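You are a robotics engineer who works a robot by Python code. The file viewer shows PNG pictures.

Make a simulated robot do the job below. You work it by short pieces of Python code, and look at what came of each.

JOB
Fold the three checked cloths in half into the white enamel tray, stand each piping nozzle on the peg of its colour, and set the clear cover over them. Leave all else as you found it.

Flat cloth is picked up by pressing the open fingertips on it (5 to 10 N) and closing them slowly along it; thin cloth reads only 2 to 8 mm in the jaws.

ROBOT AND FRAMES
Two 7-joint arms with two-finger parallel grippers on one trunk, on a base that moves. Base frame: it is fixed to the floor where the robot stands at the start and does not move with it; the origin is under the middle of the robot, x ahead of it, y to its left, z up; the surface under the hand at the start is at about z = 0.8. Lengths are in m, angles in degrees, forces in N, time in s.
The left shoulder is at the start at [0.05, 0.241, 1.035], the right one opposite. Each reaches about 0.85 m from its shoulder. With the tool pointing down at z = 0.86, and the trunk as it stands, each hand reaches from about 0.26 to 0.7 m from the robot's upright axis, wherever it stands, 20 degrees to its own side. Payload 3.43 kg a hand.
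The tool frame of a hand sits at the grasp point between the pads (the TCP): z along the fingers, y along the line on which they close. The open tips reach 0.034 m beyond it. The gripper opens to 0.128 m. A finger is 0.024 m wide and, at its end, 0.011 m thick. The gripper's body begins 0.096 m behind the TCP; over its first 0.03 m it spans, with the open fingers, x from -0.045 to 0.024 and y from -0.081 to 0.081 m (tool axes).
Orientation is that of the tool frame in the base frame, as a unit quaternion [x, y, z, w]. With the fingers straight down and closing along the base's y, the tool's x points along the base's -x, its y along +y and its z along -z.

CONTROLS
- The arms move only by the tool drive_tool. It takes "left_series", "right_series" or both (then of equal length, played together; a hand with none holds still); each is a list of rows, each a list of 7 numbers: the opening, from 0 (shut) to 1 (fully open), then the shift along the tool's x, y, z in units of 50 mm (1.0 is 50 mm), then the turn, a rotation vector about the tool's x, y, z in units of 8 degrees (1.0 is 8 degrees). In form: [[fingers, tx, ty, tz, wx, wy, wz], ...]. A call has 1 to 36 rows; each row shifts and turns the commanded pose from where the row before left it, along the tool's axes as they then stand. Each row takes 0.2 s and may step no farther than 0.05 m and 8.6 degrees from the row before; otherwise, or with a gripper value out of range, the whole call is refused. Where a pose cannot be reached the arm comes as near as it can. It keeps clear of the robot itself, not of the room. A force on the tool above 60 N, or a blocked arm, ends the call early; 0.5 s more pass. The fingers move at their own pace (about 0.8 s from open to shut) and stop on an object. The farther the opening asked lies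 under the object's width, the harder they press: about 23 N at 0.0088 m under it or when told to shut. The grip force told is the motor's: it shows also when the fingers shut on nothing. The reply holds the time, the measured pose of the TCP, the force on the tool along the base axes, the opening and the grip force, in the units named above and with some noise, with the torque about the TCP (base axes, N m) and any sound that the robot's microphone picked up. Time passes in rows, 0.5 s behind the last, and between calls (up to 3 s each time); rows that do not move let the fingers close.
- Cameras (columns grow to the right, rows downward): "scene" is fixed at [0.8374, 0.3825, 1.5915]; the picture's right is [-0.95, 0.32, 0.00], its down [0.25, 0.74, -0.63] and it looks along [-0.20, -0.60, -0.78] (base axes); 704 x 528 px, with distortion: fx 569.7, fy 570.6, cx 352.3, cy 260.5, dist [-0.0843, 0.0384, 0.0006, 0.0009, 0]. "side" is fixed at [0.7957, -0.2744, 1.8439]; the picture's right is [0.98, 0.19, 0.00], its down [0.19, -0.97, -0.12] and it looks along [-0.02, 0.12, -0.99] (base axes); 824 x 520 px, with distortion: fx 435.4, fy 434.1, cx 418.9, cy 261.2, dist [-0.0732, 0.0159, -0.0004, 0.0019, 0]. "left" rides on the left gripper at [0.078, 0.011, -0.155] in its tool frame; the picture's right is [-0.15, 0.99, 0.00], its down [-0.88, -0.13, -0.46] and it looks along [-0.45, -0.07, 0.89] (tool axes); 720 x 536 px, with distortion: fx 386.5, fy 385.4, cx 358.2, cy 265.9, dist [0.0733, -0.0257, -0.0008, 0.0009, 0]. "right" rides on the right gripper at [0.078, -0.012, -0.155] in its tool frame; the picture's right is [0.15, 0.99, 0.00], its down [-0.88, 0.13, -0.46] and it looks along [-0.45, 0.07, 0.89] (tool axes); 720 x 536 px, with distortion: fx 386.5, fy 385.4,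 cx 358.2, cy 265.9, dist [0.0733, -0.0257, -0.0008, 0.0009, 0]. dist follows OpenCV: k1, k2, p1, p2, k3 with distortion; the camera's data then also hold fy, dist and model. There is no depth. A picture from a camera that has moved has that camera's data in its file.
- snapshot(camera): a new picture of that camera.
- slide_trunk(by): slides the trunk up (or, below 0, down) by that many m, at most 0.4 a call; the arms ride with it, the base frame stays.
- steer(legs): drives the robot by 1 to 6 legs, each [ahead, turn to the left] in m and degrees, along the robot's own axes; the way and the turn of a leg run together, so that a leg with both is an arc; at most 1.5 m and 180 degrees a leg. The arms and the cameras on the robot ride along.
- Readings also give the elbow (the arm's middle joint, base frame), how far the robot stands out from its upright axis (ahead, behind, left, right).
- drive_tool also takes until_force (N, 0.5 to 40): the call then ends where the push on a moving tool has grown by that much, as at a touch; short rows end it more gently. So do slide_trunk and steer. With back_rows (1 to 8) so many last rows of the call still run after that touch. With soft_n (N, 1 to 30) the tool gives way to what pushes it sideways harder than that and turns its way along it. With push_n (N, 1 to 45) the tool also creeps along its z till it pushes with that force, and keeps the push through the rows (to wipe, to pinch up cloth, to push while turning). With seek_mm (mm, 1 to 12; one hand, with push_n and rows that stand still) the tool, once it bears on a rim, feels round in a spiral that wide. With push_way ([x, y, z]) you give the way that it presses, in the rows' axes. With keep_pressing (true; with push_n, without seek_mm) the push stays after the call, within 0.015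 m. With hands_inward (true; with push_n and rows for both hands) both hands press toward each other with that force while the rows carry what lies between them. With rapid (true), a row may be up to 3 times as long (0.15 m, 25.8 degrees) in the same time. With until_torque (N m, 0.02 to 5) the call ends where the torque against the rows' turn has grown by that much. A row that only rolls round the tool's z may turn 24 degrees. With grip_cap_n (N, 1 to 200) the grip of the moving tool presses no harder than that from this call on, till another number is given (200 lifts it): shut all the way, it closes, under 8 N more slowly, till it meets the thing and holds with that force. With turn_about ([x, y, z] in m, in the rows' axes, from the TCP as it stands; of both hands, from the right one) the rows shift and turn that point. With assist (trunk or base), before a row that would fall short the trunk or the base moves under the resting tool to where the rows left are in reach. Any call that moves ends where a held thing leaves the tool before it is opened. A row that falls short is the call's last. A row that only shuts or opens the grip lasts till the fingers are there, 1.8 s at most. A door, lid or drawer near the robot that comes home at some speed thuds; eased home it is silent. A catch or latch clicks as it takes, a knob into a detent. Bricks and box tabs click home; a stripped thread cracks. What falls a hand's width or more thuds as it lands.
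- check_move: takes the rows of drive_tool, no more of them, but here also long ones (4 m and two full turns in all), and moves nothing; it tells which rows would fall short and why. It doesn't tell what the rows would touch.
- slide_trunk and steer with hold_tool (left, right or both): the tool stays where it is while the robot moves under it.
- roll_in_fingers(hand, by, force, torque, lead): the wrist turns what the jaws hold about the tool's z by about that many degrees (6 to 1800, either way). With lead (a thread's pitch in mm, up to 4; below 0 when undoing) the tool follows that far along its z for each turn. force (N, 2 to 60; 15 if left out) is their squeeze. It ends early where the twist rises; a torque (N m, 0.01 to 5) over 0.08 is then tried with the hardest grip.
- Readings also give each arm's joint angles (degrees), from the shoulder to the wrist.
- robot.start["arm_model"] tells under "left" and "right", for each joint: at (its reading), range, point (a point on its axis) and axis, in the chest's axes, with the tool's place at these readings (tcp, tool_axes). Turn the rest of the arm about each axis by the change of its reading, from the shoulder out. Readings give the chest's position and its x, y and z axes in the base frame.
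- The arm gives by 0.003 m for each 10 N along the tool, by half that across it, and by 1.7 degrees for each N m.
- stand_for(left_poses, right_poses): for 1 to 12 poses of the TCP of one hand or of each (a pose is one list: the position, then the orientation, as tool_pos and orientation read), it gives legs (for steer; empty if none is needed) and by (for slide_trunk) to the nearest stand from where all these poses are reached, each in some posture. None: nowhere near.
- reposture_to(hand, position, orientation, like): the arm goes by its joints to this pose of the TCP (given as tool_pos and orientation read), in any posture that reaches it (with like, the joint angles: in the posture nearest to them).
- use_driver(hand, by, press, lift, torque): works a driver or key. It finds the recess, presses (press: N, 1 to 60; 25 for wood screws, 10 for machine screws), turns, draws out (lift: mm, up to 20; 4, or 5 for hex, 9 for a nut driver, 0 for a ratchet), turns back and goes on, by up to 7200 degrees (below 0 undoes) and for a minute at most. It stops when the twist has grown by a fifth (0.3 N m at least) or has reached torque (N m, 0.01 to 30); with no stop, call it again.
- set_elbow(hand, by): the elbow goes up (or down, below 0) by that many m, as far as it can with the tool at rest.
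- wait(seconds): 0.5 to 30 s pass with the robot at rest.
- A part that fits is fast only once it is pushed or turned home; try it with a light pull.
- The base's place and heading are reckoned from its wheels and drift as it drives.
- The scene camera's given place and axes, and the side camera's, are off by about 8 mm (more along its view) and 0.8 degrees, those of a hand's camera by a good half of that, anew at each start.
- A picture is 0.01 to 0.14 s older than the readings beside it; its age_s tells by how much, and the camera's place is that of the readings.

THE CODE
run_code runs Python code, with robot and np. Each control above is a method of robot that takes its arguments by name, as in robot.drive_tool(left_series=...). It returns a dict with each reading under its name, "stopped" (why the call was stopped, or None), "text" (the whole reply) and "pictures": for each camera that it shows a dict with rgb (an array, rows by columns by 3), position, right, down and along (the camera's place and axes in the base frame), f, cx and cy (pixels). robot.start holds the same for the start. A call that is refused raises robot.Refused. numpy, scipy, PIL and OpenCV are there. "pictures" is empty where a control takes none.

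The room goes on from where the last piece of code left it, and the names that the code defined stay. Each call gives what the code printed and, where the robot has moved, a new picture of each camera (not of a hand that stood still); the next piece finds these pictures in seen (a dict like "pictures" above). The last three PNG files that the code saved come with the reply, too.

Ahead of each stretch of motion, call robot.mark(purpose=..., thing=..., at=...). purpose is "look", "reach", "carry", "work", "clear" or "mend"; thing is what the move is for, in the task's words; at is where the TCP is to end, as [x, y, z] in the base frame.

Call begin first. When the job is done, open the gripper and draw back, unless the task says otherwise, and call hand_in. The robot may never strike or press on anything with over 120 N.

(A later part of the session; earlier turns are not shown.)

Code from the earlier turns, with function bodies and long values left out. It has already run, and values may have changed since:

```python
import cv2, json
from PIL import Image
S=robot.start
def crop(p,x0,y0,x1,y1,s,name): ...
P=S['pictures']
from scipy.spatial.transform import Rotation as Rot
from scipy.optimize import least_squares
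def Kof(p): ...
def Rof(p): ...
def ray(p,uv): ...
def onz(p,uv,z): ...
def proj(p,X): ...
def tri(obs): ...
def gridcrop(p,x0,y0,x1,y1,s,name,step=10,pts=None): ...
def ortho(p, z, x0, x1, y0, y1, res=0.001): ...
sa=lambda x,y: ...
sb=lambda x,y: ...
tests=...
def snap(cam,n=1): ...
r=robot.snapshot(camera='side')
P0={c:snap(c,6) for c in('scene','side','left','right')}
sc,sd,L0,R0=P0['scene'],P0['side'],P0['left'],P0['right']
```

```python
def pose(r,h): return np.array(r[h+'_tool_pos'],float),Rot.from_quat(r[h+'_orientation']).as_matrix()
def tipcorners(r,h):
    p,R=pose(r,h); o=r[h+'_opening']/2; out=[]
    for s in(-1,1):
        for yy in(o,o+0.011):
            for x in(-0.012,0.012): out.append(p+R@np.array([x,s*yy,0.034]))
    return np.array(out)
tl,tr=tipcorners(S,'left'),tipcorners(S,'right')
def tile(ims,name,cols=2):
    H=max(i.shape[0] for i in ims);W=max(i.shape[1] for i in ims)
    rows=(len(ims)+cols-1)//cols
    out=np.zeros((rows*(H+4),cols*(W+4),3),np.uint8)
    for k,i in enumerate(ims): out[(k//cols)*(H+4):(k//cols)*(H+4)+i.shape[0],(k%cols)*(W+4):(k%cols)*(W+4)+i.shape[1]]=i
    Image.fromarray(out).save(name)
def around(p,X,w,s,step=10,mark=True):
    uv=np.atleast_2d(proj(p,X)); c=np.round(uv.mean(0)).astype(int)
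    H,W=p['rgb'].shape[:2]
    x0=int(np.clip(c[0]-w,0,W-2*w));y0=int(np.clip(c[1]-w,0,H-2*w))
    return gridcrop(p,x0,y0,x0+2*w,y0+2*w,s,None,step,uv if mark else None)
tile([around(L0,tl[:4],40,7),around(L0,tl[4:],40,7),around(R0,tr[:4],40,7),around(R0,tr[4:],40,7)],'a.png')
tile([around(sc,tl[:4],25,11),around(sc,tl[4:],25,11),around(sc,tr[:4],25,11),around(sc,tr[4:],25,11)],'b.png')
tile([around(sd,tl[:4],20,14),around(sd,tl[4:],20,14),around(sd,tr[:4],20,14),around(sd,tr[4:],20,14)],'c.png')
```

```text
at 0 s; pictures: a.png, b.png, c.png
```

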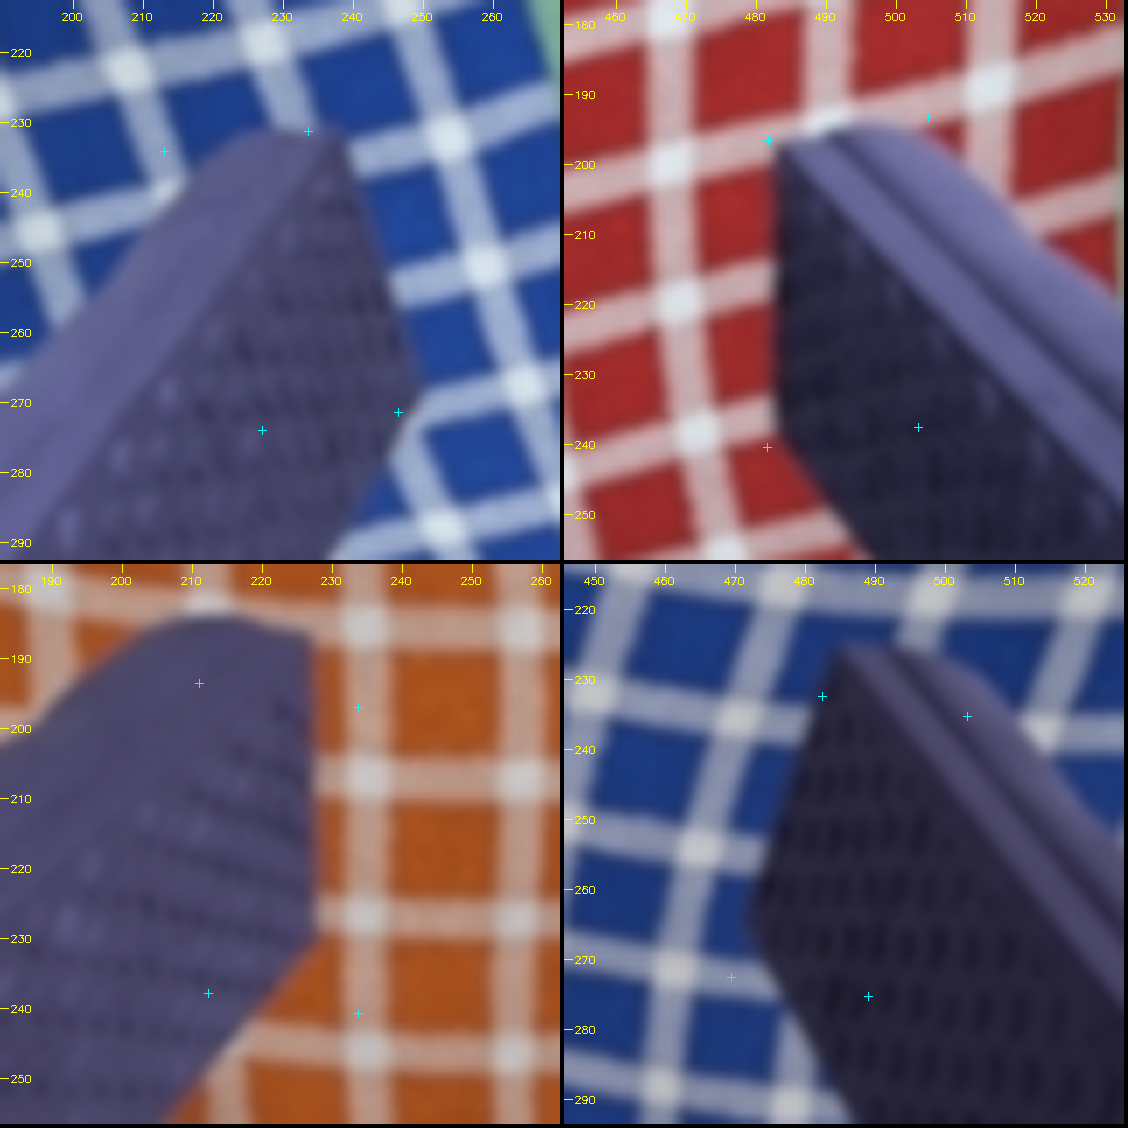

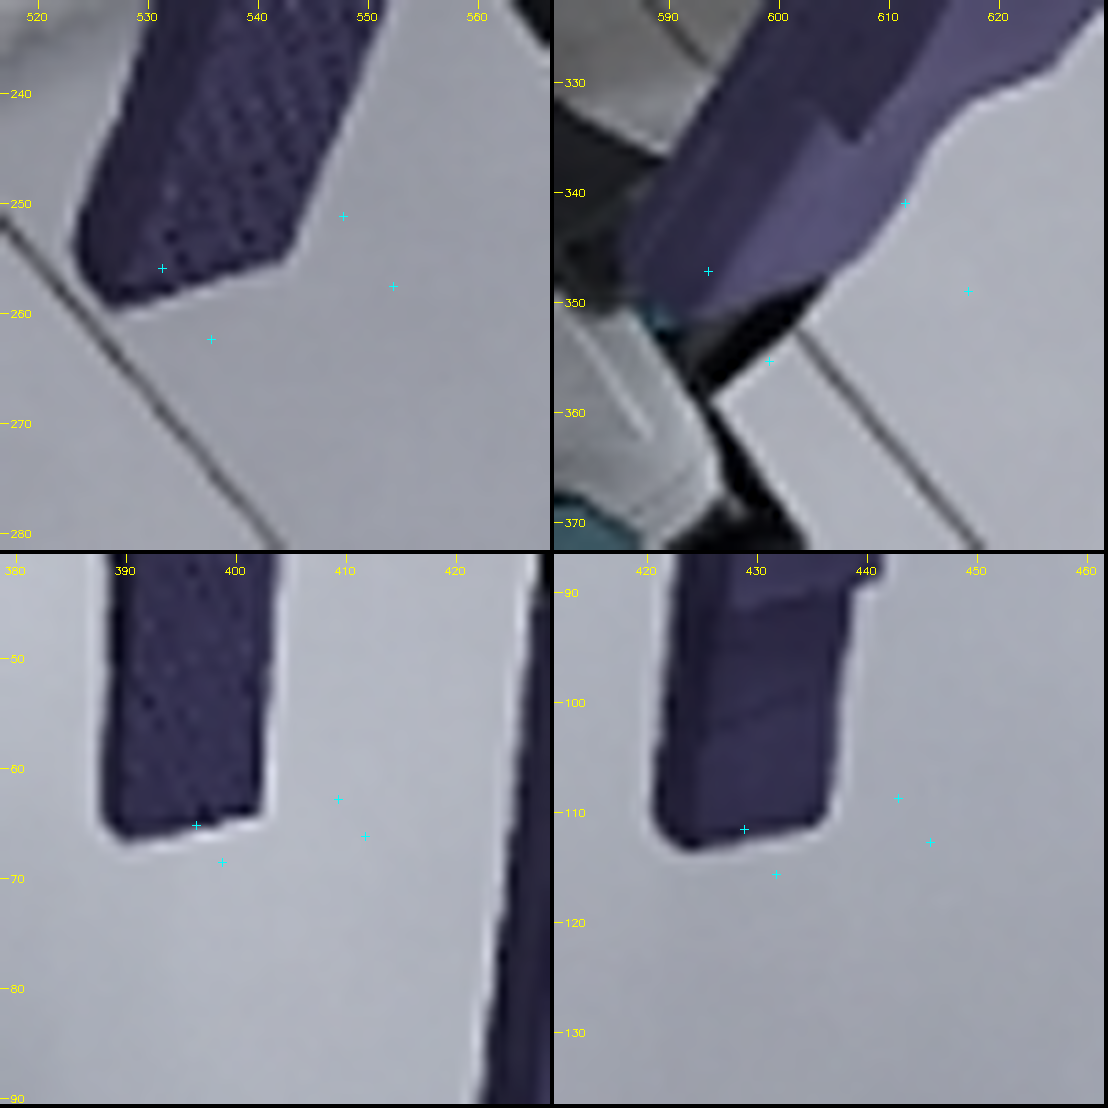

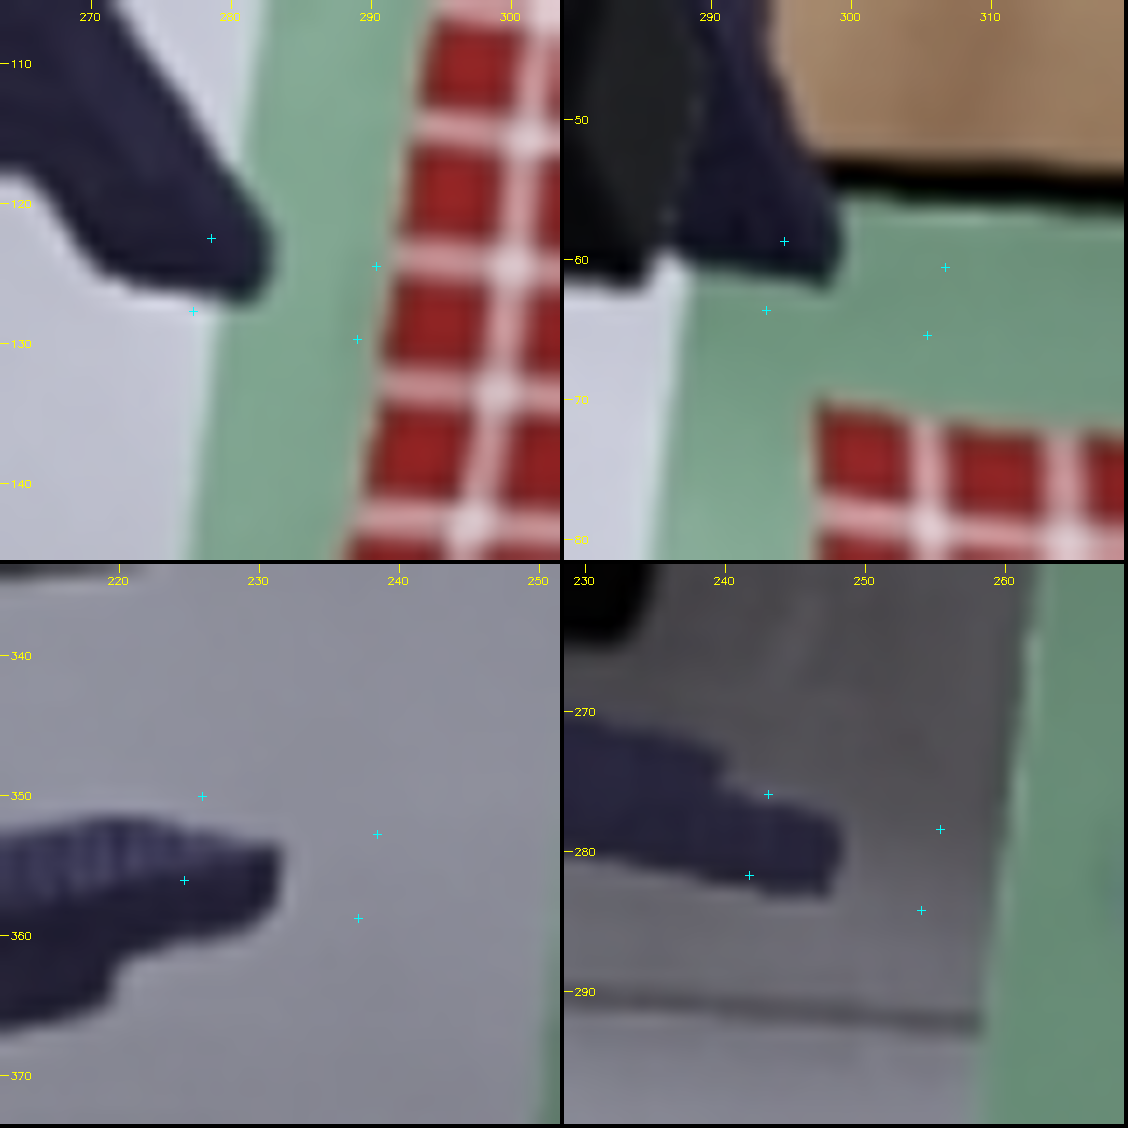

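```python
CAL={c:np.zeros(6) for c in('scene','side','left','right')}  # dpos, drot in camera axes
def cal(p,c,v=None):
    v=CAL[c] if v is None else v
    R=Rof(p); q=dict(p); q['position']=np.array(p['position'])+R@v[:3]; R2=R@Rot.from_rotvec(v[3:]).as_matrix()
    q['right'],q['down'],q['along']=R2.T; return q
def tp(r,h,x,y,z=0.034):
    p,R=pose(r,h); return p+R@np.array([x,y,z])
w=0.0116
anch=[('left',tp(S,'left',w,-.064),(238.8,231.4),.8),('left',tp(S,'left',-w,-.064),(250.3,269.7),.8),('left',tp(S,'left',w,.064),(482.4,196.9),.8),('left',tp(S,'left',-w,.064),(483.0,238.8),.8),
('right',tp(S,'right',w,-.064),(227.5,186.5),.8),('right',tp(S,'right',-w,-.064),(228.4,229.8),.8),('right',tp(S,'right',w,.064),(484.3,225.0),.8),('right',tp(S,'right',-w,.064),(471.2,264.7),.8),
('scene',tp(S,'left',-w,-.064),(527.0,259.7),.8),('scene',tp(S,'left',w,-.064),(543.0,255.2),.8),('scene',tp(S,'right',-w,-.064),(389.8,66.8),.8),('scene',tp(S,'right',w,-.064),(402.7,64.3),.8),
('scene',tp(S,'right',-w,.074),(423.3,113.8),1.2),('scene',tp(S,'right',w,.074),(436.8,111.2),1.2),
('side',tp(S,'left',-w,-.074),(281.6,127.5),1.),('side',tp(S,'left',-w,.064),(298.7,62.3),.8),('side',tp(S,'right',-w,-.064),(231.7,353.4),.8),('side',tp(S,'right',-w,.064),(247.7,283.3),.8)]
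nm={id(P['scene']):'scene',id(P['side']):'side',id(P['left']):'left',id(P['right']):'right'}
man=[[(nm[id(p)],uv) for p,uv in o] for k,o in tests.items()]
flat=[k.split()[0] in('blue','red','or') for k in tests]
cams=['scene','side','left','right']
def prior(c): return (np.array([.005,.005,.008]+[np.radians(.5)]*3) if c in('scene','side') else np.array([.003,.003,.004]+[np.radians(.35)]*3))
def BA(tracks,flat,sig):
    def res(x,ret=False):
        C={c:cal(P0[c],c,x[6*i:6*i+6]) for i,c in enumerate(cams)}; z=x[24]; out=[]
        for i,c in enumerate(cams): out+=list(x[6*i:6*i+6]/prior(c))
        for c,X,uv,s in anch: out+=list((proj(C[c],X)-uv)/s)
        Rs={c:Rof(C[c]) for c in cams}
        for t,rs,f,s in zip(tracks,RAY,flat,sig):
            os_=[C[c]['position'] for c,_ in t]; ds=[Rs[c]@d for (c,_),d in zip(t,rs)]
            Ms=[(np.eye(3)-np.outer(d,d))*(C[c]['f']/np.linalg.norm(o-X0[id(t)])) for d,o,(c,_) in zip(ds,os_,t)]
            A=np.vstack(Ms); b=np.concatenate([M@o for M,o in zip(Ms,os_)])
            if f: xy=np.linalg.lstsq(A[:,:2],b-A[:,2]*z,rcond=None)[0]; X=np.r_[xy,z]
            else: X=np.linalg.lstsq(A,b,rcond=None)[0]
            out+=list((A@X-b)/s)
        return np.array(out)
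    RAY=[[Rof(P0[c]).T@ray(P0[c],uv)[1] for c,uv in t] for t in tracks]
    X0={id(t):tri([(P0[c],uv) for c,uv in t])[0] for t in tracks}
    x0=np.r_[np.concatenate([CAL[c] for c in cams]),0.8]
    s=least_squares(res,x0,loss='soft_l1',f_scale=2,x_scale=.01)
    for i,c in enumerate(cams): CAL[c]=s.x[6*i:6*i+6]; print(c,CAL[c][:3]*1000,np.degrees(CAL[c][3:]))
    r=res(s.x); print('z',s.x[24],'anch',np.round(r[24:24+2*len(anch)],1),'rms',np.sqrt((r[24+2*len(anch):]**2).mean()))
    J=s.jac; print('sd',np.sqrt(np.diag(np.linalg.inv(J.T@J)))*1000)
    return s.x[24]
z0=BA(man,flat,[1]*len(man))
C={c:cal(P0[c],c) for c in cams}
O={c:ortho(C[c],z0,0.35,0.75,-0.65,0.35,0.001) for c in cams}
tile([O[c] for c in cams],'a.png',1)
```

```text
scene [ 7.1757 -1.3608 -1.4581] [-0.228   0.2706  0.4483]
side [2.5225 2.4159 9.1759] [-0.0337  0.3904  0.3338]
left [ 0.1478  0.9606 -3.0541] [ 0.0874 -0.4175 -0.0161]
right [1.436  4.0804 5.9075] [-0.0295 -0.1284 -0.2288]
z 0.799212527349032 anch [-0.2  0.   0.5 -0.2  0.3  0.2 -0.4  0.1  0.6 -0.1 -0.2  1.  -0.1 -0.8 -0.2  0.1  0.1  0.1  0.1 -0.3  0.9  0.1  0.5  0.2 -0.1 -0.3 -0.1 -0.6  0.8 -0.6 -0.2
  0.1  0.3  0.2 -0.3  0.8] rms 0.2862942136974774
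sd [3.1782 2.653  2.5769 3.0064 3.5483 2.7525 3.5751 3.6662 2.4642 3.6854 3.9574 2.6365 0.8318 0.8235 0.669  3.7168 3.406  2.5016 0.7768 0.772  0.5986 3.6036
 3.3268 2.3697 1.5949]
at 0 s; pictures: a.png
```

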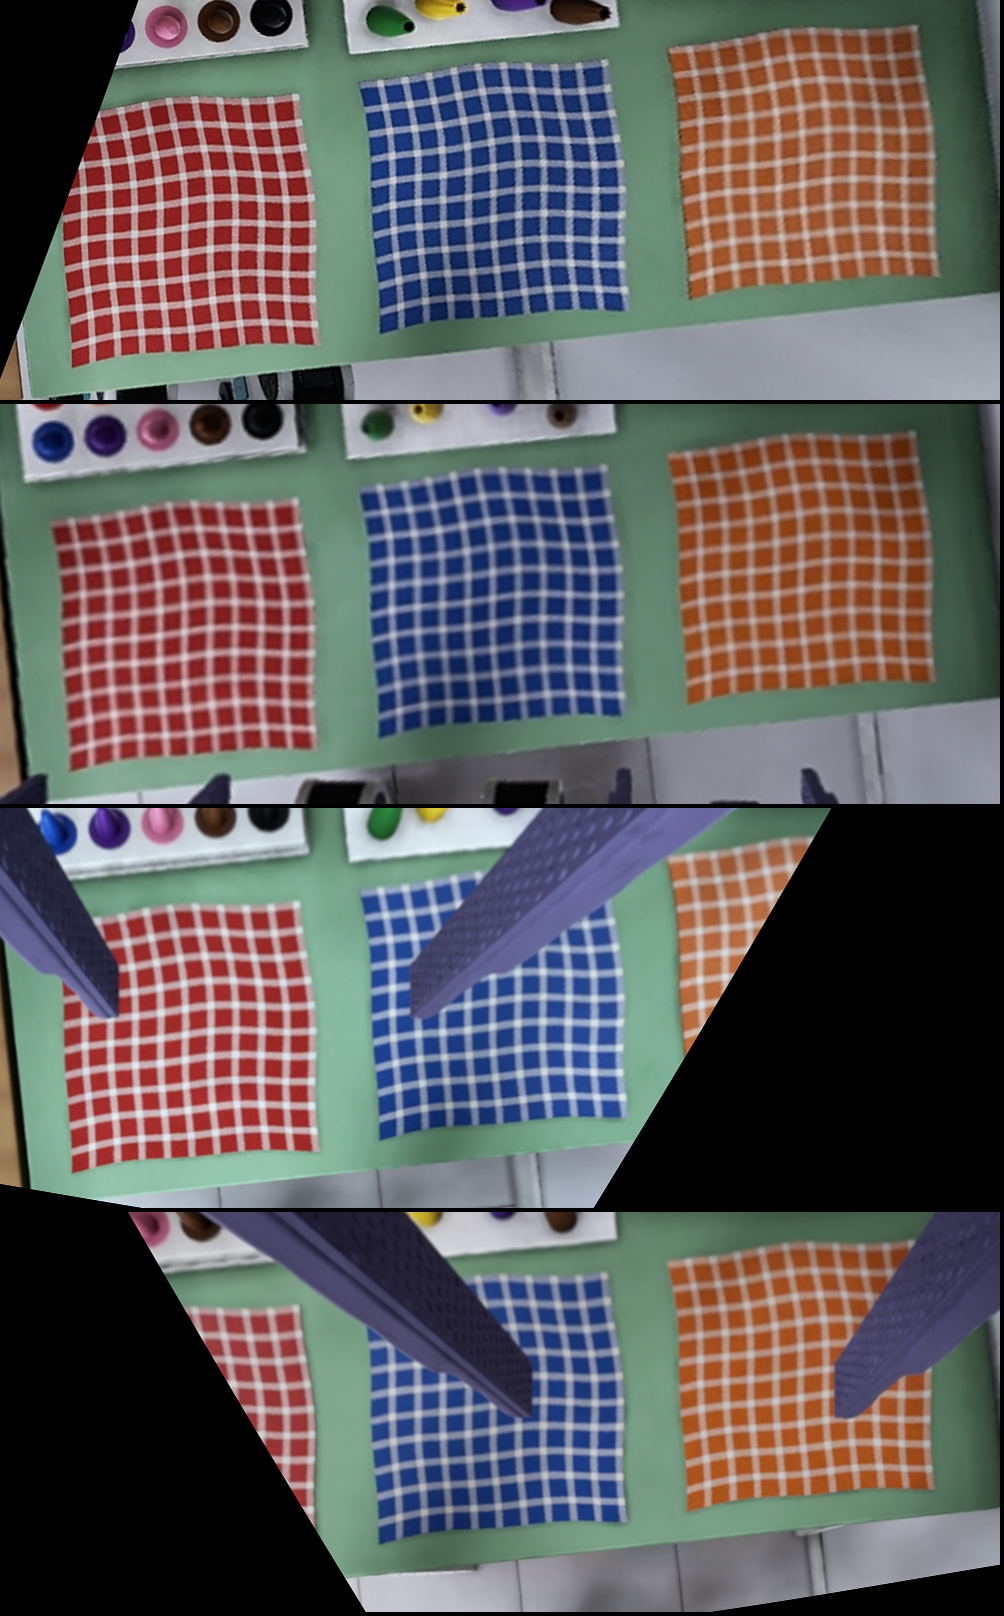

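```python
def gray(a): return a[...,1].astype(np.float32)*.5+a.min(2).astype(np.float32)*.5
G={c:cv2.GaussianBlur(gray(O[c]),(0,0),1.2) for c in cams}
def subpk(m):
    _,v,_,(x,y)=cv2.minMaxLoc(m)
    if x in(0,m.shape[1]-1) or y in(0,m.shape[0]-1): return None
    dx=.5*(m[y,x-1]-m[y,x+1])/(m[y,x-1]-2*m[y,x]+m[y,x+1]); dy=.5*(m[y-1,x]-m[y+1,x])/(m[y-1,x]-2*m[y,x]+m[y+1,x])
    return x+dx,y+dy,v
tracks=[]
for r_ in range(50,370,34):
  for c_ in range(70,940,40):
    T=G['side'][r_-16:r_+17,c_-16:c_+17]
    if T.std()<15 or r_<110-0.09*c_+15 or r_>365-0.085*c_-5: continue
    t=[('side',proj(C['side'],[0.75-r_*.001,0.35-c_*.001,z0]))]
    for c in('scene','left','right'):
        k=subpk(cv2.matchTemplate(G[c][r_-21:r_+22,c_-21:c_+22],T,cv2.TM_CCOEFF_NORMED))
        if k and k[2]>.88: t.append((c,proj(C[c],[0.75-(r_+k[1]-5)*.001,0.35-(c_+k[0]-5)*.001,z0])))
    if len(t)>1: tracks.append(t)
print(len(tracks))
z0=BA(man+tracks,flat+[True]*len(tracks),[1]*len(man)+[.6]*len(tracks))
C={c:cal(P0[c],c) for c in cams}
sc,sd,L0,R0=C['scene'],C['side'],C['left'],C['right']
for k,t in zip(tests,man): print(k,*tri([(C[c],uv) for c,uv in t]))
print('table corners',onz(sd,sa(40,1222),z0),onz(sd,sa(838,1288),z0),onz(sd,sa(888,97),z0),onz(sd,(289,56),z0), onz(sc,(666,500),z0),onz(sc,(356,103),z0))
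print('knee R',tri([(sd,(252,222)),(sc,(531,324))]),'knee L',tri([(sd,(270,152)),(sc,(604,408))]))
print('wall base side',onz(sd,(60,366),0),onz(sd,(245,382),0),onz(R0,(252,70),0),onz(sc,(475,255),0))
for z in(.7,.6,.5,.3): print(z,onz(R0,(265,76),z),onz(R0,(587,88),z),onz(sd,(272,157),z),onz(sd,(255,230),z))
gridcrop(R0,180,50,720,130,2.6,'a.png',20)
gridcrop(L0,0,0,720,300,2,'b.png',40)
```

```text
138
scene [ 7.2917 -4.9373 -0.1675] [-0.4385  0.2531  0.6813]
side [-0.8179  2.0586  9.0967] [-0.0916  0.6428  0.3138]
left [ 0.1437  0.6611 -3.697 ] [-0.0103 -0.4125 -0.0716]
right [1.912  3.4285 5.4455] [-0.2316 -0.2424 -0.3754]
z 0.7990750940696602 anch [ 0.2 -0.1  0.9 -0.5 -0.1  0.5 -0.9  0.2  1.  -0.3  0.2  0.6 -0.4 -0.4 -0.6  0.3  0.6  0.2  0.6 -0.3  0.2 -0.7 -0.2 -0.7 -0.4 -0.7 -0.3 -1.   0.4 -1.1 -0.5
 -0.7 -0.1 -0.  -0.7  0.4] rms 0.17479234280091704
sd [1.8021 1.5354 1.2244 1.5481 1.8484 1.5495 2.7655 2.2984 1.3408 2.0727 2.7974 1.4979 0.4188 0.5185 0.5622 2.0874 1.4395 1.3971 0.4068 0.4883 0.5107 1.9945
 1.502  1.3269 0.747 ]
blue far-left [ 0.6674 -0.0096  0.7983] [array([-0.4, -0. ]), array([-0.6,  0. ]), array([0.3, 0. ])]
blue far-right [ 0.6916 -0.2558  0.7989] [array([-0.3, -0.2]), array([-0.4,  0.1]), array([-0.2,  0.1])]
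blue near-left [ 0.4189 -0.0288  0.7983] [array([-0.2,  0.2]), array([0.2, 0.2]), array([0. , 0.2]), array([0. , 0.3])]
blue near-right [ 0.4413 -0.2755  0.7975] [array([-0.2, -0.1]), array([-0.9, -0. ]), array([ 0.1, -0. ]), array([ 0.7, -0.9])]
red far-right [0.6576 0.0523 0.7993] [array([-0.4, -0.1]), array([-0.1,  0.2]), array([ 0.2, -0.1]), array([-0.7,  0.5])]
red near-right [0.407  0.0334 0.7983] [array([-0.2, -0.1]), array([-0.9, -0.5]), array([ 1. , -0.8])]
or near-left [ 0.4517 -0.3374  0.7967] [array([-0.1, -0.3]), array([-0.6, -0. ]), array([ 0.1, -0.7])]
or near-right [ 0.4738 -0.5849  0.7978] [array([-0.4, -0.2]), array([-0.7, -0. ]), array([ 0.3, -0.6])]
or far-left [ 0.7009 -0.3163  0.8005] [array([-0.8, -0.7]), array([-1.4, -0. ]), array([-0.3, -0.5])]
knob [ 0.9205 -0.0272  0.8863] [array([-0., -0.]), array([-0.,  0.])]
green tip [ 0.7317 -0.0297  0.8527] [array([-0.1, -0. ]), array([-0.2,  0.1])]
brown tip [ 0.7429 -0.2138  0.8506] [array([-0.4, -0.1]), array([-0.5,  0.1])]
tray nl [ 0.7687 -0.2834  0.8308] [array([-0.3, -0.1]), array([-0.4,  0.1])]
tray fl [ 0.9695 -0.2611  0.8293] [array([-0.5, -0.1]), array([-0.8,  0.1])]
peg board nr [0.7056 0.0456 0.8038] [array([0.4, 0. ]), array([1.2, 0.7]), array([-1.2,  0.5])]
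table corners [ 0.4594 -0.6569  0.7991] [ 1.0759 -0.5912  0.7991] [0.9637 0.383  0.7991] [0.3535 0.3147 0.7991] [0.356  0.3189 0.7991] [ 0.4584 -0.6564  0.7991]
knee R (array([ 0.2679, -0.0997,  0.5762]), [array([-1.2, -0.5]), array([-1.7,  0.5])]) knee L (array([0.2658, 0.1202, 0.6038]), [array([-6.1, -3.7]), array([-10.9,   2.5])])
wall base side [-0.6667 -0.7899  0.    ] [ 0.1535 -0.6895  0.    ] [ 0.4646 -0.6548  0.    ] [-0.0149 -0.6985  0.    ]
0.7 [ 0.4327 -0.4674  0.7   ] [ 0.3896 -0.0758  0.7   ] [0.3352 0.0688 0.7   ] [ 0.3364 -0.1377  0.7   ]
0.6 [ 0.4385 -0.489   0.6   ] [ 0.3874 -0.0243  0.6   ] [0.2946 0.0992 0.6   ] [ 0.296  -0.1255  0.6   ]
0.5 [ 0.4444 -0.5106  0.5   ] [0.3852 0.0272 0.5   ] [0.2541 0.1295 0.5   ] [ 0.2555 -0.1134  0.5   ]
0.3 [ 0.4561 -0.5537  0.3   ] [0.3808 0.1303 0.3   ] [0.173  0.1902 0.3   ] [ 0.1747 -0.0891  0.3   ]
at 0 s; pictures: a.png, b.png
```

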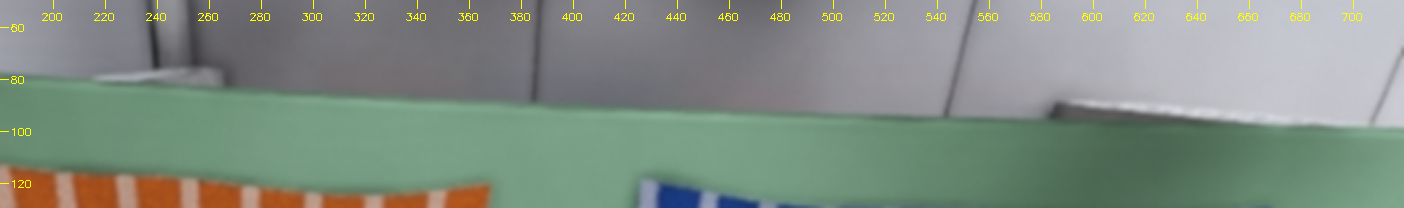

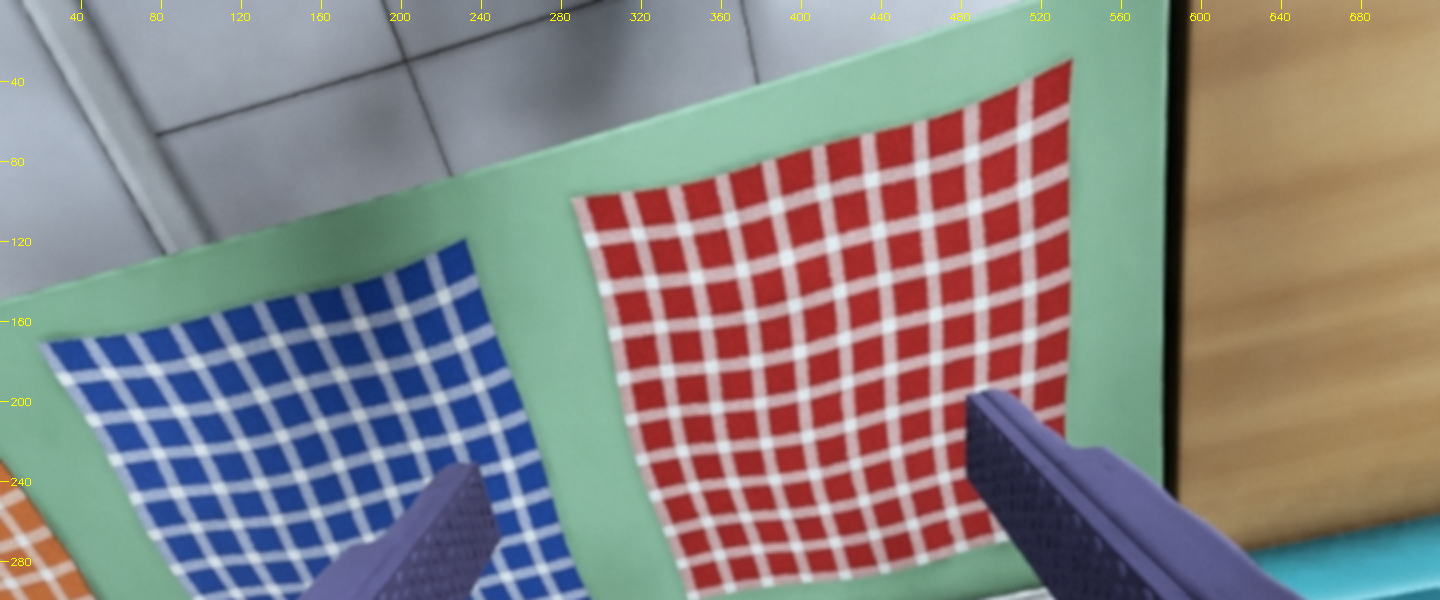

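```python
A_=onz(sd,sa(40,1222),z0); B_=onz(sd,(289,56),z0)
TH=np.radians(6.15); T0=np.array([0.459,-0.657,0])
RT=Rot.from_euler('z',TH).as_matrix()
def toT(X): return (np.array(X,float)-T0)@RT
def toB(X): return np.array(X,float)@RT.T+T0
def orthoT(p,z,u0,u1,v0,v1,res=0.001,step=0.05):
    us=np.arange(u1,u0,-res); vs=np.arange(v1,v0,-res)
    V,U=np.meshgrid(vs,us); pts=toB(np.stack([U.ravel(),V.ravel(),np.full(U.size,z)],1))
    uv=proj(p,pts).reshape(U.shape+(2,)).astype(np.float32)
    behind=((pts-p['position'])@np.array(p['along'])).reshape(U.shape)<0.01; uv[behind]=-100
    im=cv2.remap(p['rgb'],uv[...,0],uv[...,1],cv2.INTER_CUBIC)
    if step:
        for u in np.arange(np.ceil(u0/step)*step,u1,step):
            Y=int(round((u1-u)/res)); cv2.line(im,(0,Y),(10,Y),(255,255,0),1); cv2.putText(im,'%.2f'%u,(12,Y+4),0,.4,(255,255,0),1)
        for v in np.arange(np.ceil(v0/step)*step,v1,step):
            X=int(round((v1-v)/res)); cv2.line(im,(X,0),(X,10),(255,255,0),1); cv2.putText(im,'%.2f'%v,(X-14,22),0,.4,(255,255,0),1)
    return im
Image.fromarray(orthoT(sd,z0,-0.05,0.68,-0.08,1.05,0.0008)).save('a.png')
for k,t in zip(tests,man): print(k,toT(tri([(C[c],uv) for c,uv in t])[0]))
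print('robot',toT([0,0,0]))
for uv in[(265,76),(587,88),(245,76)]: print('leg',toT(onz(R0,uv,0)))
# knee by symmetry
o1,d1=ray(sd,(249.5,179)); o2,d2=ray(sc,(566,358)); Mi=np.diag([1,-1,1]); o2=Mi@o2; d2=Mi@d2
M1=np.eye(3)-np.outer(d1,d1);M2=np.eye(3)-np.outer(d2,d2); kn=np.linalg.solve(M1+M2,M1@o1+M2@o2); print('knee inner disc',kn,np.linalg.norm(M1@(kn-o1)))
o,d=ray(sd,(255,230)); n=np.array([d[2],-d[0]]); n/=np.linalg.norm(n); print('knee radius',(kn[[0,2]]-o[[0,2]])@n)
print('R knee y',onz(sd,(245,219),kn[2]),onz(sd,(240,253),kn[2]),'wheel',onz(sd,(182,250),.1),onz(sd,(236,260),.1),onz(sd,(210,264),.1))
def toolR(yaw,tilt=0,lean=0):
    # table-frame tool rotation. yaw: direction of tool x (camera side) in table frame, deg; tilt about v (tips toward +u), lean about u (tips toward +v)
    c,s=np.cos(np.radians(yaw)),np.sin(np.radians(yaw)); x=np.array([c,s,0]); z=np.array([0,0,-1.]); R=np.array([x,np.cross(z,x),z]).T
    return Rot.from_euler('y',-tilt,degrees=True).as_matrix()@Rot.from_euler('x',lean,degrees=True).as_matrix()@R
def P7(pT,R): return [float(a) for a in np.r_[toB(pT),Rot.from_matrix(RT@R).as_quat()]]
for tl_ in(0,30,50):
    R=toolR(90,tl_)
    try:
        r=robot.stand_for(left_poses=[P7(np.array([.49,.285,.91])-R[:,2]*.034,R)],right_poses=[P7(np.array([.49,.085,.91])-R[:,2]*.034,R)]); print(tl_,r['text'])
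    except Exception as e: print(e)
gridcrop(L0,270,20,560,320,4.5,'b.png',0)
```

```text
blue far-left [0.2766 0.6214 0.7983]
blue far-right [0.2743 0.3739 0.7989]
blue near-left [0.0274 0.6289 0.7983]
blue near-right [0.0233 0.3812 0.7975]
red far-right [0.2735 0.6839 0.7993]
red near-right [0.0223 0.692  0.7983]
or near-left [0.027  0.3186 0.7967]
or near-right [0.0224 0.0701 0.7978]
or far-left [0.277  0.3128 0.8005]
knob [0.5263 0.5767 0.8863]
green tip [0.3384 0.5944 0.8527]
brown tip [0.3297 0.4102 0.8506]
tray nl [0.3479 0.3383 0.8308]
tray fl [0.55   0.3389 0.8293]
peg board nr [0.3204 0.6721 0.8038]
robot [-0.386   0.7024  0.    ]
leg [0.0187 0.0367 0.    ]
leg [0.0165 0.9456 0.    ]
leg [ 0.0218 -0.0196  0.    ]
knee inner disc [0.1797 0.0488 0.4676] 0.006434446295506132
knee radius 0.05817343861912363
R knee y [ 0.2017 -0.0801  0.4676] [ 0.2114 -0.1914  0.4676] wheel [-0.1885 -0.2012  0.1   ] [ 0.0448 -0.1998  0.1   ] [-0.058  -0.2356  0.1   ]
0 legs: None
by: None
30 legs: None
by: None
50 legs: [[0.0, -68.2], [0.4039, 0.0], [0.0, 68.2]]
by: 0.0
at 0 s; pictures: scene, side, a.png, b.png
```

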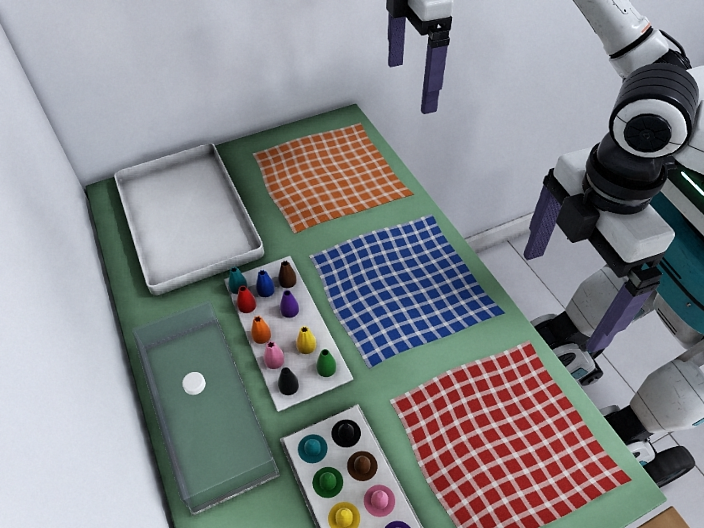

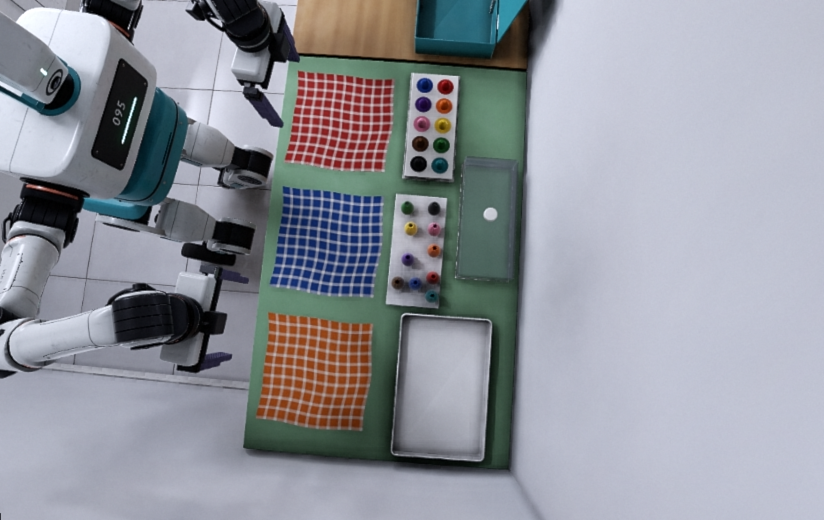

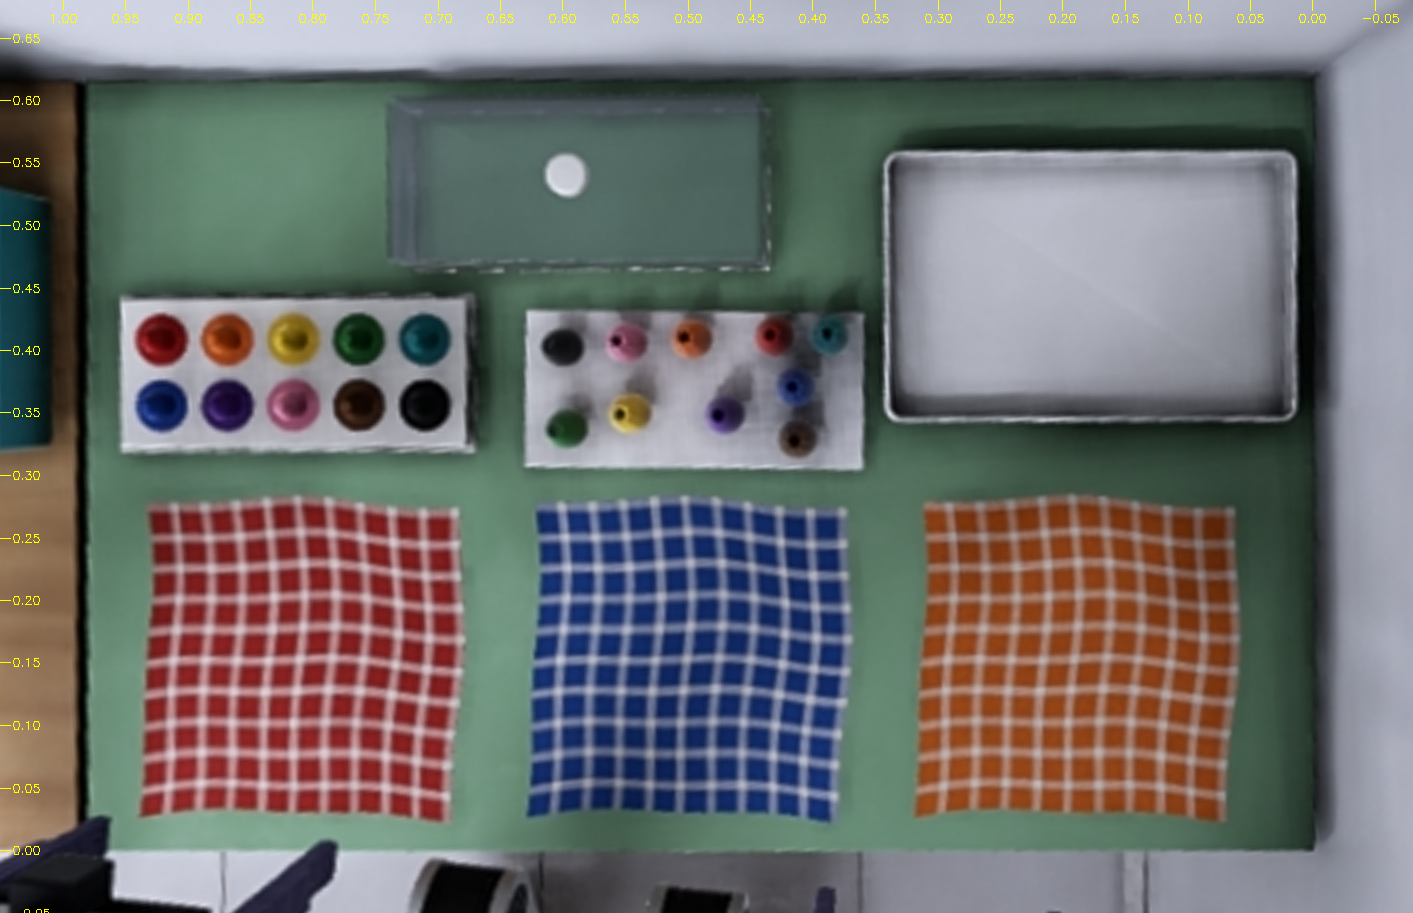

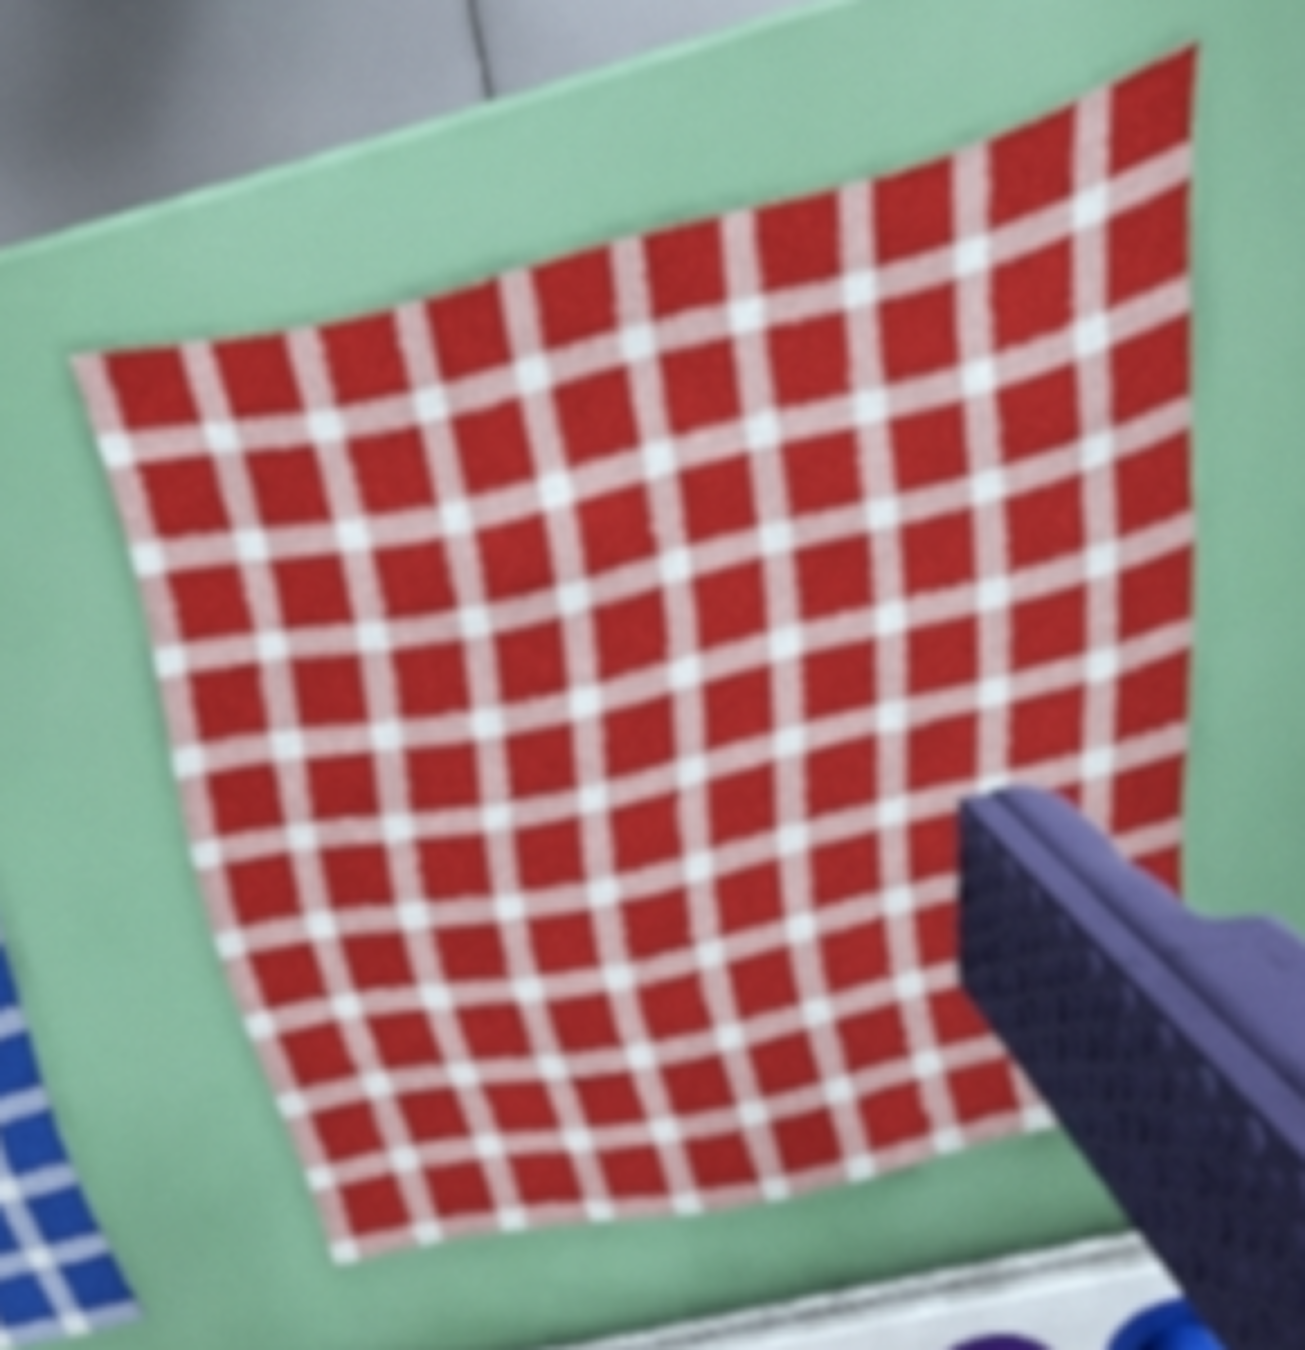

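```python
def endof(legs,st=(0,0,0)):
    x,y,h=st; h=np.radians(h)
    for a,t in legs:
        t=np.radians(t)
        if abs(t)<1e-6: x+=a*np.cos(h); y+=a*np.sin(h)
        else: r=a/t; x+=r*(np.sin(h+t)-np.sin(h)); y-=r*(np.cos(h+t)-np.cos(h))
        h+=t
    return np.array([x,y,np.degrees(h)])
for u in(.25,.3,.35,.4,.45,.5,.55,.6,.7):
    R=toolR(180)
    r=robot.stand_for(left_poses=[P7(np.array([u,.80,.86]),R)],right_poses=[P7(np.array([u,.40,.86]),R)])
    if r['legs'] is None: print(u,None)
    else:
        e=endof(r['legs'],S['robot x, y, heading']); print(u,r['legs'],r['by'],e,toT([e[0],e[1],0]))
```

```text
0.25 [[0.15, 0.0]] 0.0 [0.1475 0.0006 0.    ] [-0.2393  0.6872  0.    ]
0.3 [[0.15, 0.0]] 0.0 [0.1475 0.0006 0.    ] [-0.2393  0.6872  0.    ]
0.35 [[0.15, 0.0]] 0.0 [0.1475 0.0006 0.    ] [-0.2393  0.6872  0.    ]
0.4 None
0.45 None
0.5 None
0.55 None
0.6 None
0.7 None
at 0 s; pictures: scene, side
```

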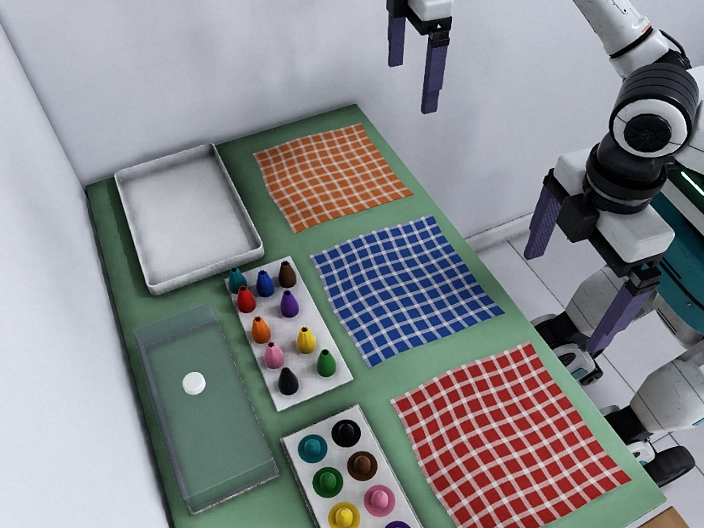

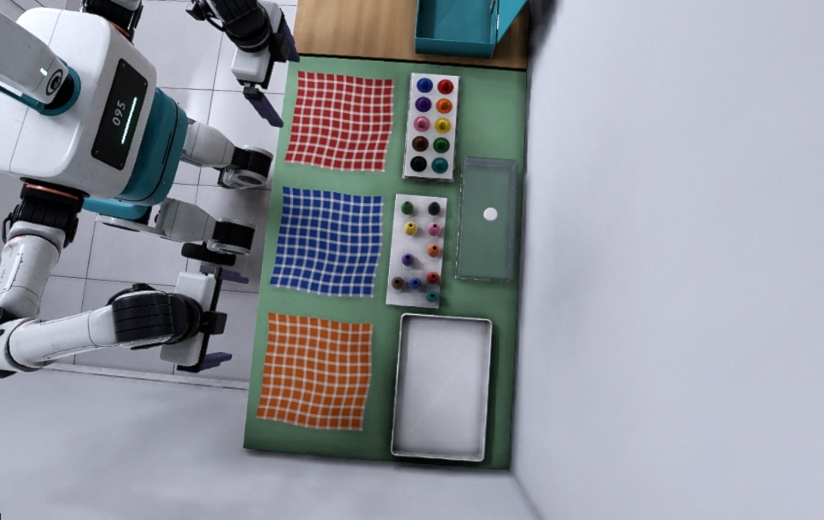

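```python
from scipy.spatial.transform import Slerp
AM=S['arm_model']
def fk(h,q):
    m=AM[h]; R=np.eye(3); t=np.zeros(3); pts=[]; ax=[]
    for i in range(7):
        a=np.array(m['axis'][i],float); a/=np.linalg.norm(a); p=np.array(m['point'][i],float)
        pts.append(R@p+t); ax.append(R@a)
        Ri=Rot.from_rotvec(a*np.radians(q[i]-m['at'][i])).as_matrix()
        t=t+R@(p-Ri@p); R=R@Ri
    return R@np.array(m['tcp'])+t, R@np.array(m['tool_axes']).T, np.array(pts), np.array(ax)
def ik(h,p,R,q0,it=60,null=None):
    q=np.array(q0,float); rg=np.array(AM[h]['range'])
    for _ in range(it):
        pp,RR,pts,ax=fk(h,q); e=np.r_[p-pp,.3*Rot.from_matrix(R@RR.T).as_rotvec()]
        if np.abs(e).max()<1e-4 and null is None: break
        J=np.vstack([np.cross(ax,pp-pts).T,.3*ax.T]); 
        free=np.ones(7)
        for k in range(2):
            Jf=J*free; Ji=Jf.T@np.linalg.inv(Jf@Jf.T+1e-4*np.eye(6)); dq=Ji@e
            if null is not None: dq+=free*((np.eye(7)-Ji@Jf)@null(q))
            dq=np.degrees(dq); dq*=min(1,12/max(1e-9,np.abs(dq).max()))
            hit=((q+dq<rg[:,0]+2)&(dq<0))|((q+dq>rg[:,1]-2)&(dq>0))
            if not hit.any(): break
            free[hit]=0
        q=np.clip(q+dq,rg[:,0]+2,rg[:,1]-2)
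    pp,RR,pts,ax=fk(h,q)
    return q,np.linalg.norm(p-pp),np.degrees(Rot.from_matrix(R@RR.T).magnitude()),pts
def Rz(d): return Rot.from_euler('z',d,degrees=True).as_matrix()
def ikT(h,pT,R,stand,q0,zc=1.0353,**k):
    c=np.array([stand[0],stand[1],zc]); Rs=Rz(stand[2])
    q,e,er,pts=ik(h,Rs.T@(np.array(pT)-c),Rs.T@R,q0,**k)
    return q,e,er,pts@Rs.T+c
# rows from a list of poses (base frame)
def rows_from(p,R,poses):
    rows=[]
    for (p2,R2,o) in poses:
        d=R.T@(p2-p)/0.05; w=np.degrees(Rot.from_matrix(R.T@R2).as_rotvec())/8
        rows.append([float(o)]+[float(a) for a in d]+[float(a) for a in w]); p,R=p2,R2
    return rows
def interp(p,R,p2,R2,o,o2,n):
    rv=Rot.from_matrix(R.T@R2).as_rotvec()
    return [(p+(p2-p)*t,R@Rot.from_rotvec(rv*t).as_matrix(),o+(o2-o)*t) for t in np.arange(1,n+1)/n]
def tipT(tip,R): return np.array(tip,float)-R[:,2]*.034
for lean in(0,5,10,15):
    RL=toolR(270,0,-lean); RR=toolR(90)
    pl,Rl=pose(S,'left'); pr,Rr=pose(S,'right')
    for dx in(0.0,):
        a=rows_from(pl,Rl,interp(pl,Rl,toB(tipT([.12,.912,.80],RL)),RT@RL,1,.4,14)); b=rows_from(pr,Rr,interp(pr,Rr,toB(tipT([.12,.706,.80],RR)),RT@RR,1,.4,14))
        r=robot.check_move(left_series=a,right_series=b); print(lean,r['text'])
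st0=(-.3885,.7033,-6.15)
print(ikT('left',tipT([.15,.912,.8],toolR(270)),toolR(270),st0,AM['left']['at'])[:3])
print(ikT('right',tipT([.15,.706,.8],toolR(90)),toolR(90),st0,AM['right']['at'])[:3])
tile([around(sc,P0['left']['position'],80,3.5),around(sd,P0['left']['position'],50,5.6),around(sd,P0['right']['position'],50,5.6)],'a.png',3)
```

```text
0 every row is in reach
5 every row is in reach
10 every row is in reach
15 every row is in reach
(array([ 128.2123,   32.4645, -144.2449,   88.4888,  -53.7933,   64.5439,  -51.8377]), np.float64(1.0301694696883867e-05), np.float64(0.001399071216937646))
(array([ 113.8433,  -15.92  , -134.9911,   48.7587,  -36.4347,   73.2027,  -49.8435]), np.float64(4.7698523724366646e-05), np.float64(0.00394065393363524))
at 0 s; pictures: scene, side, a.png
```

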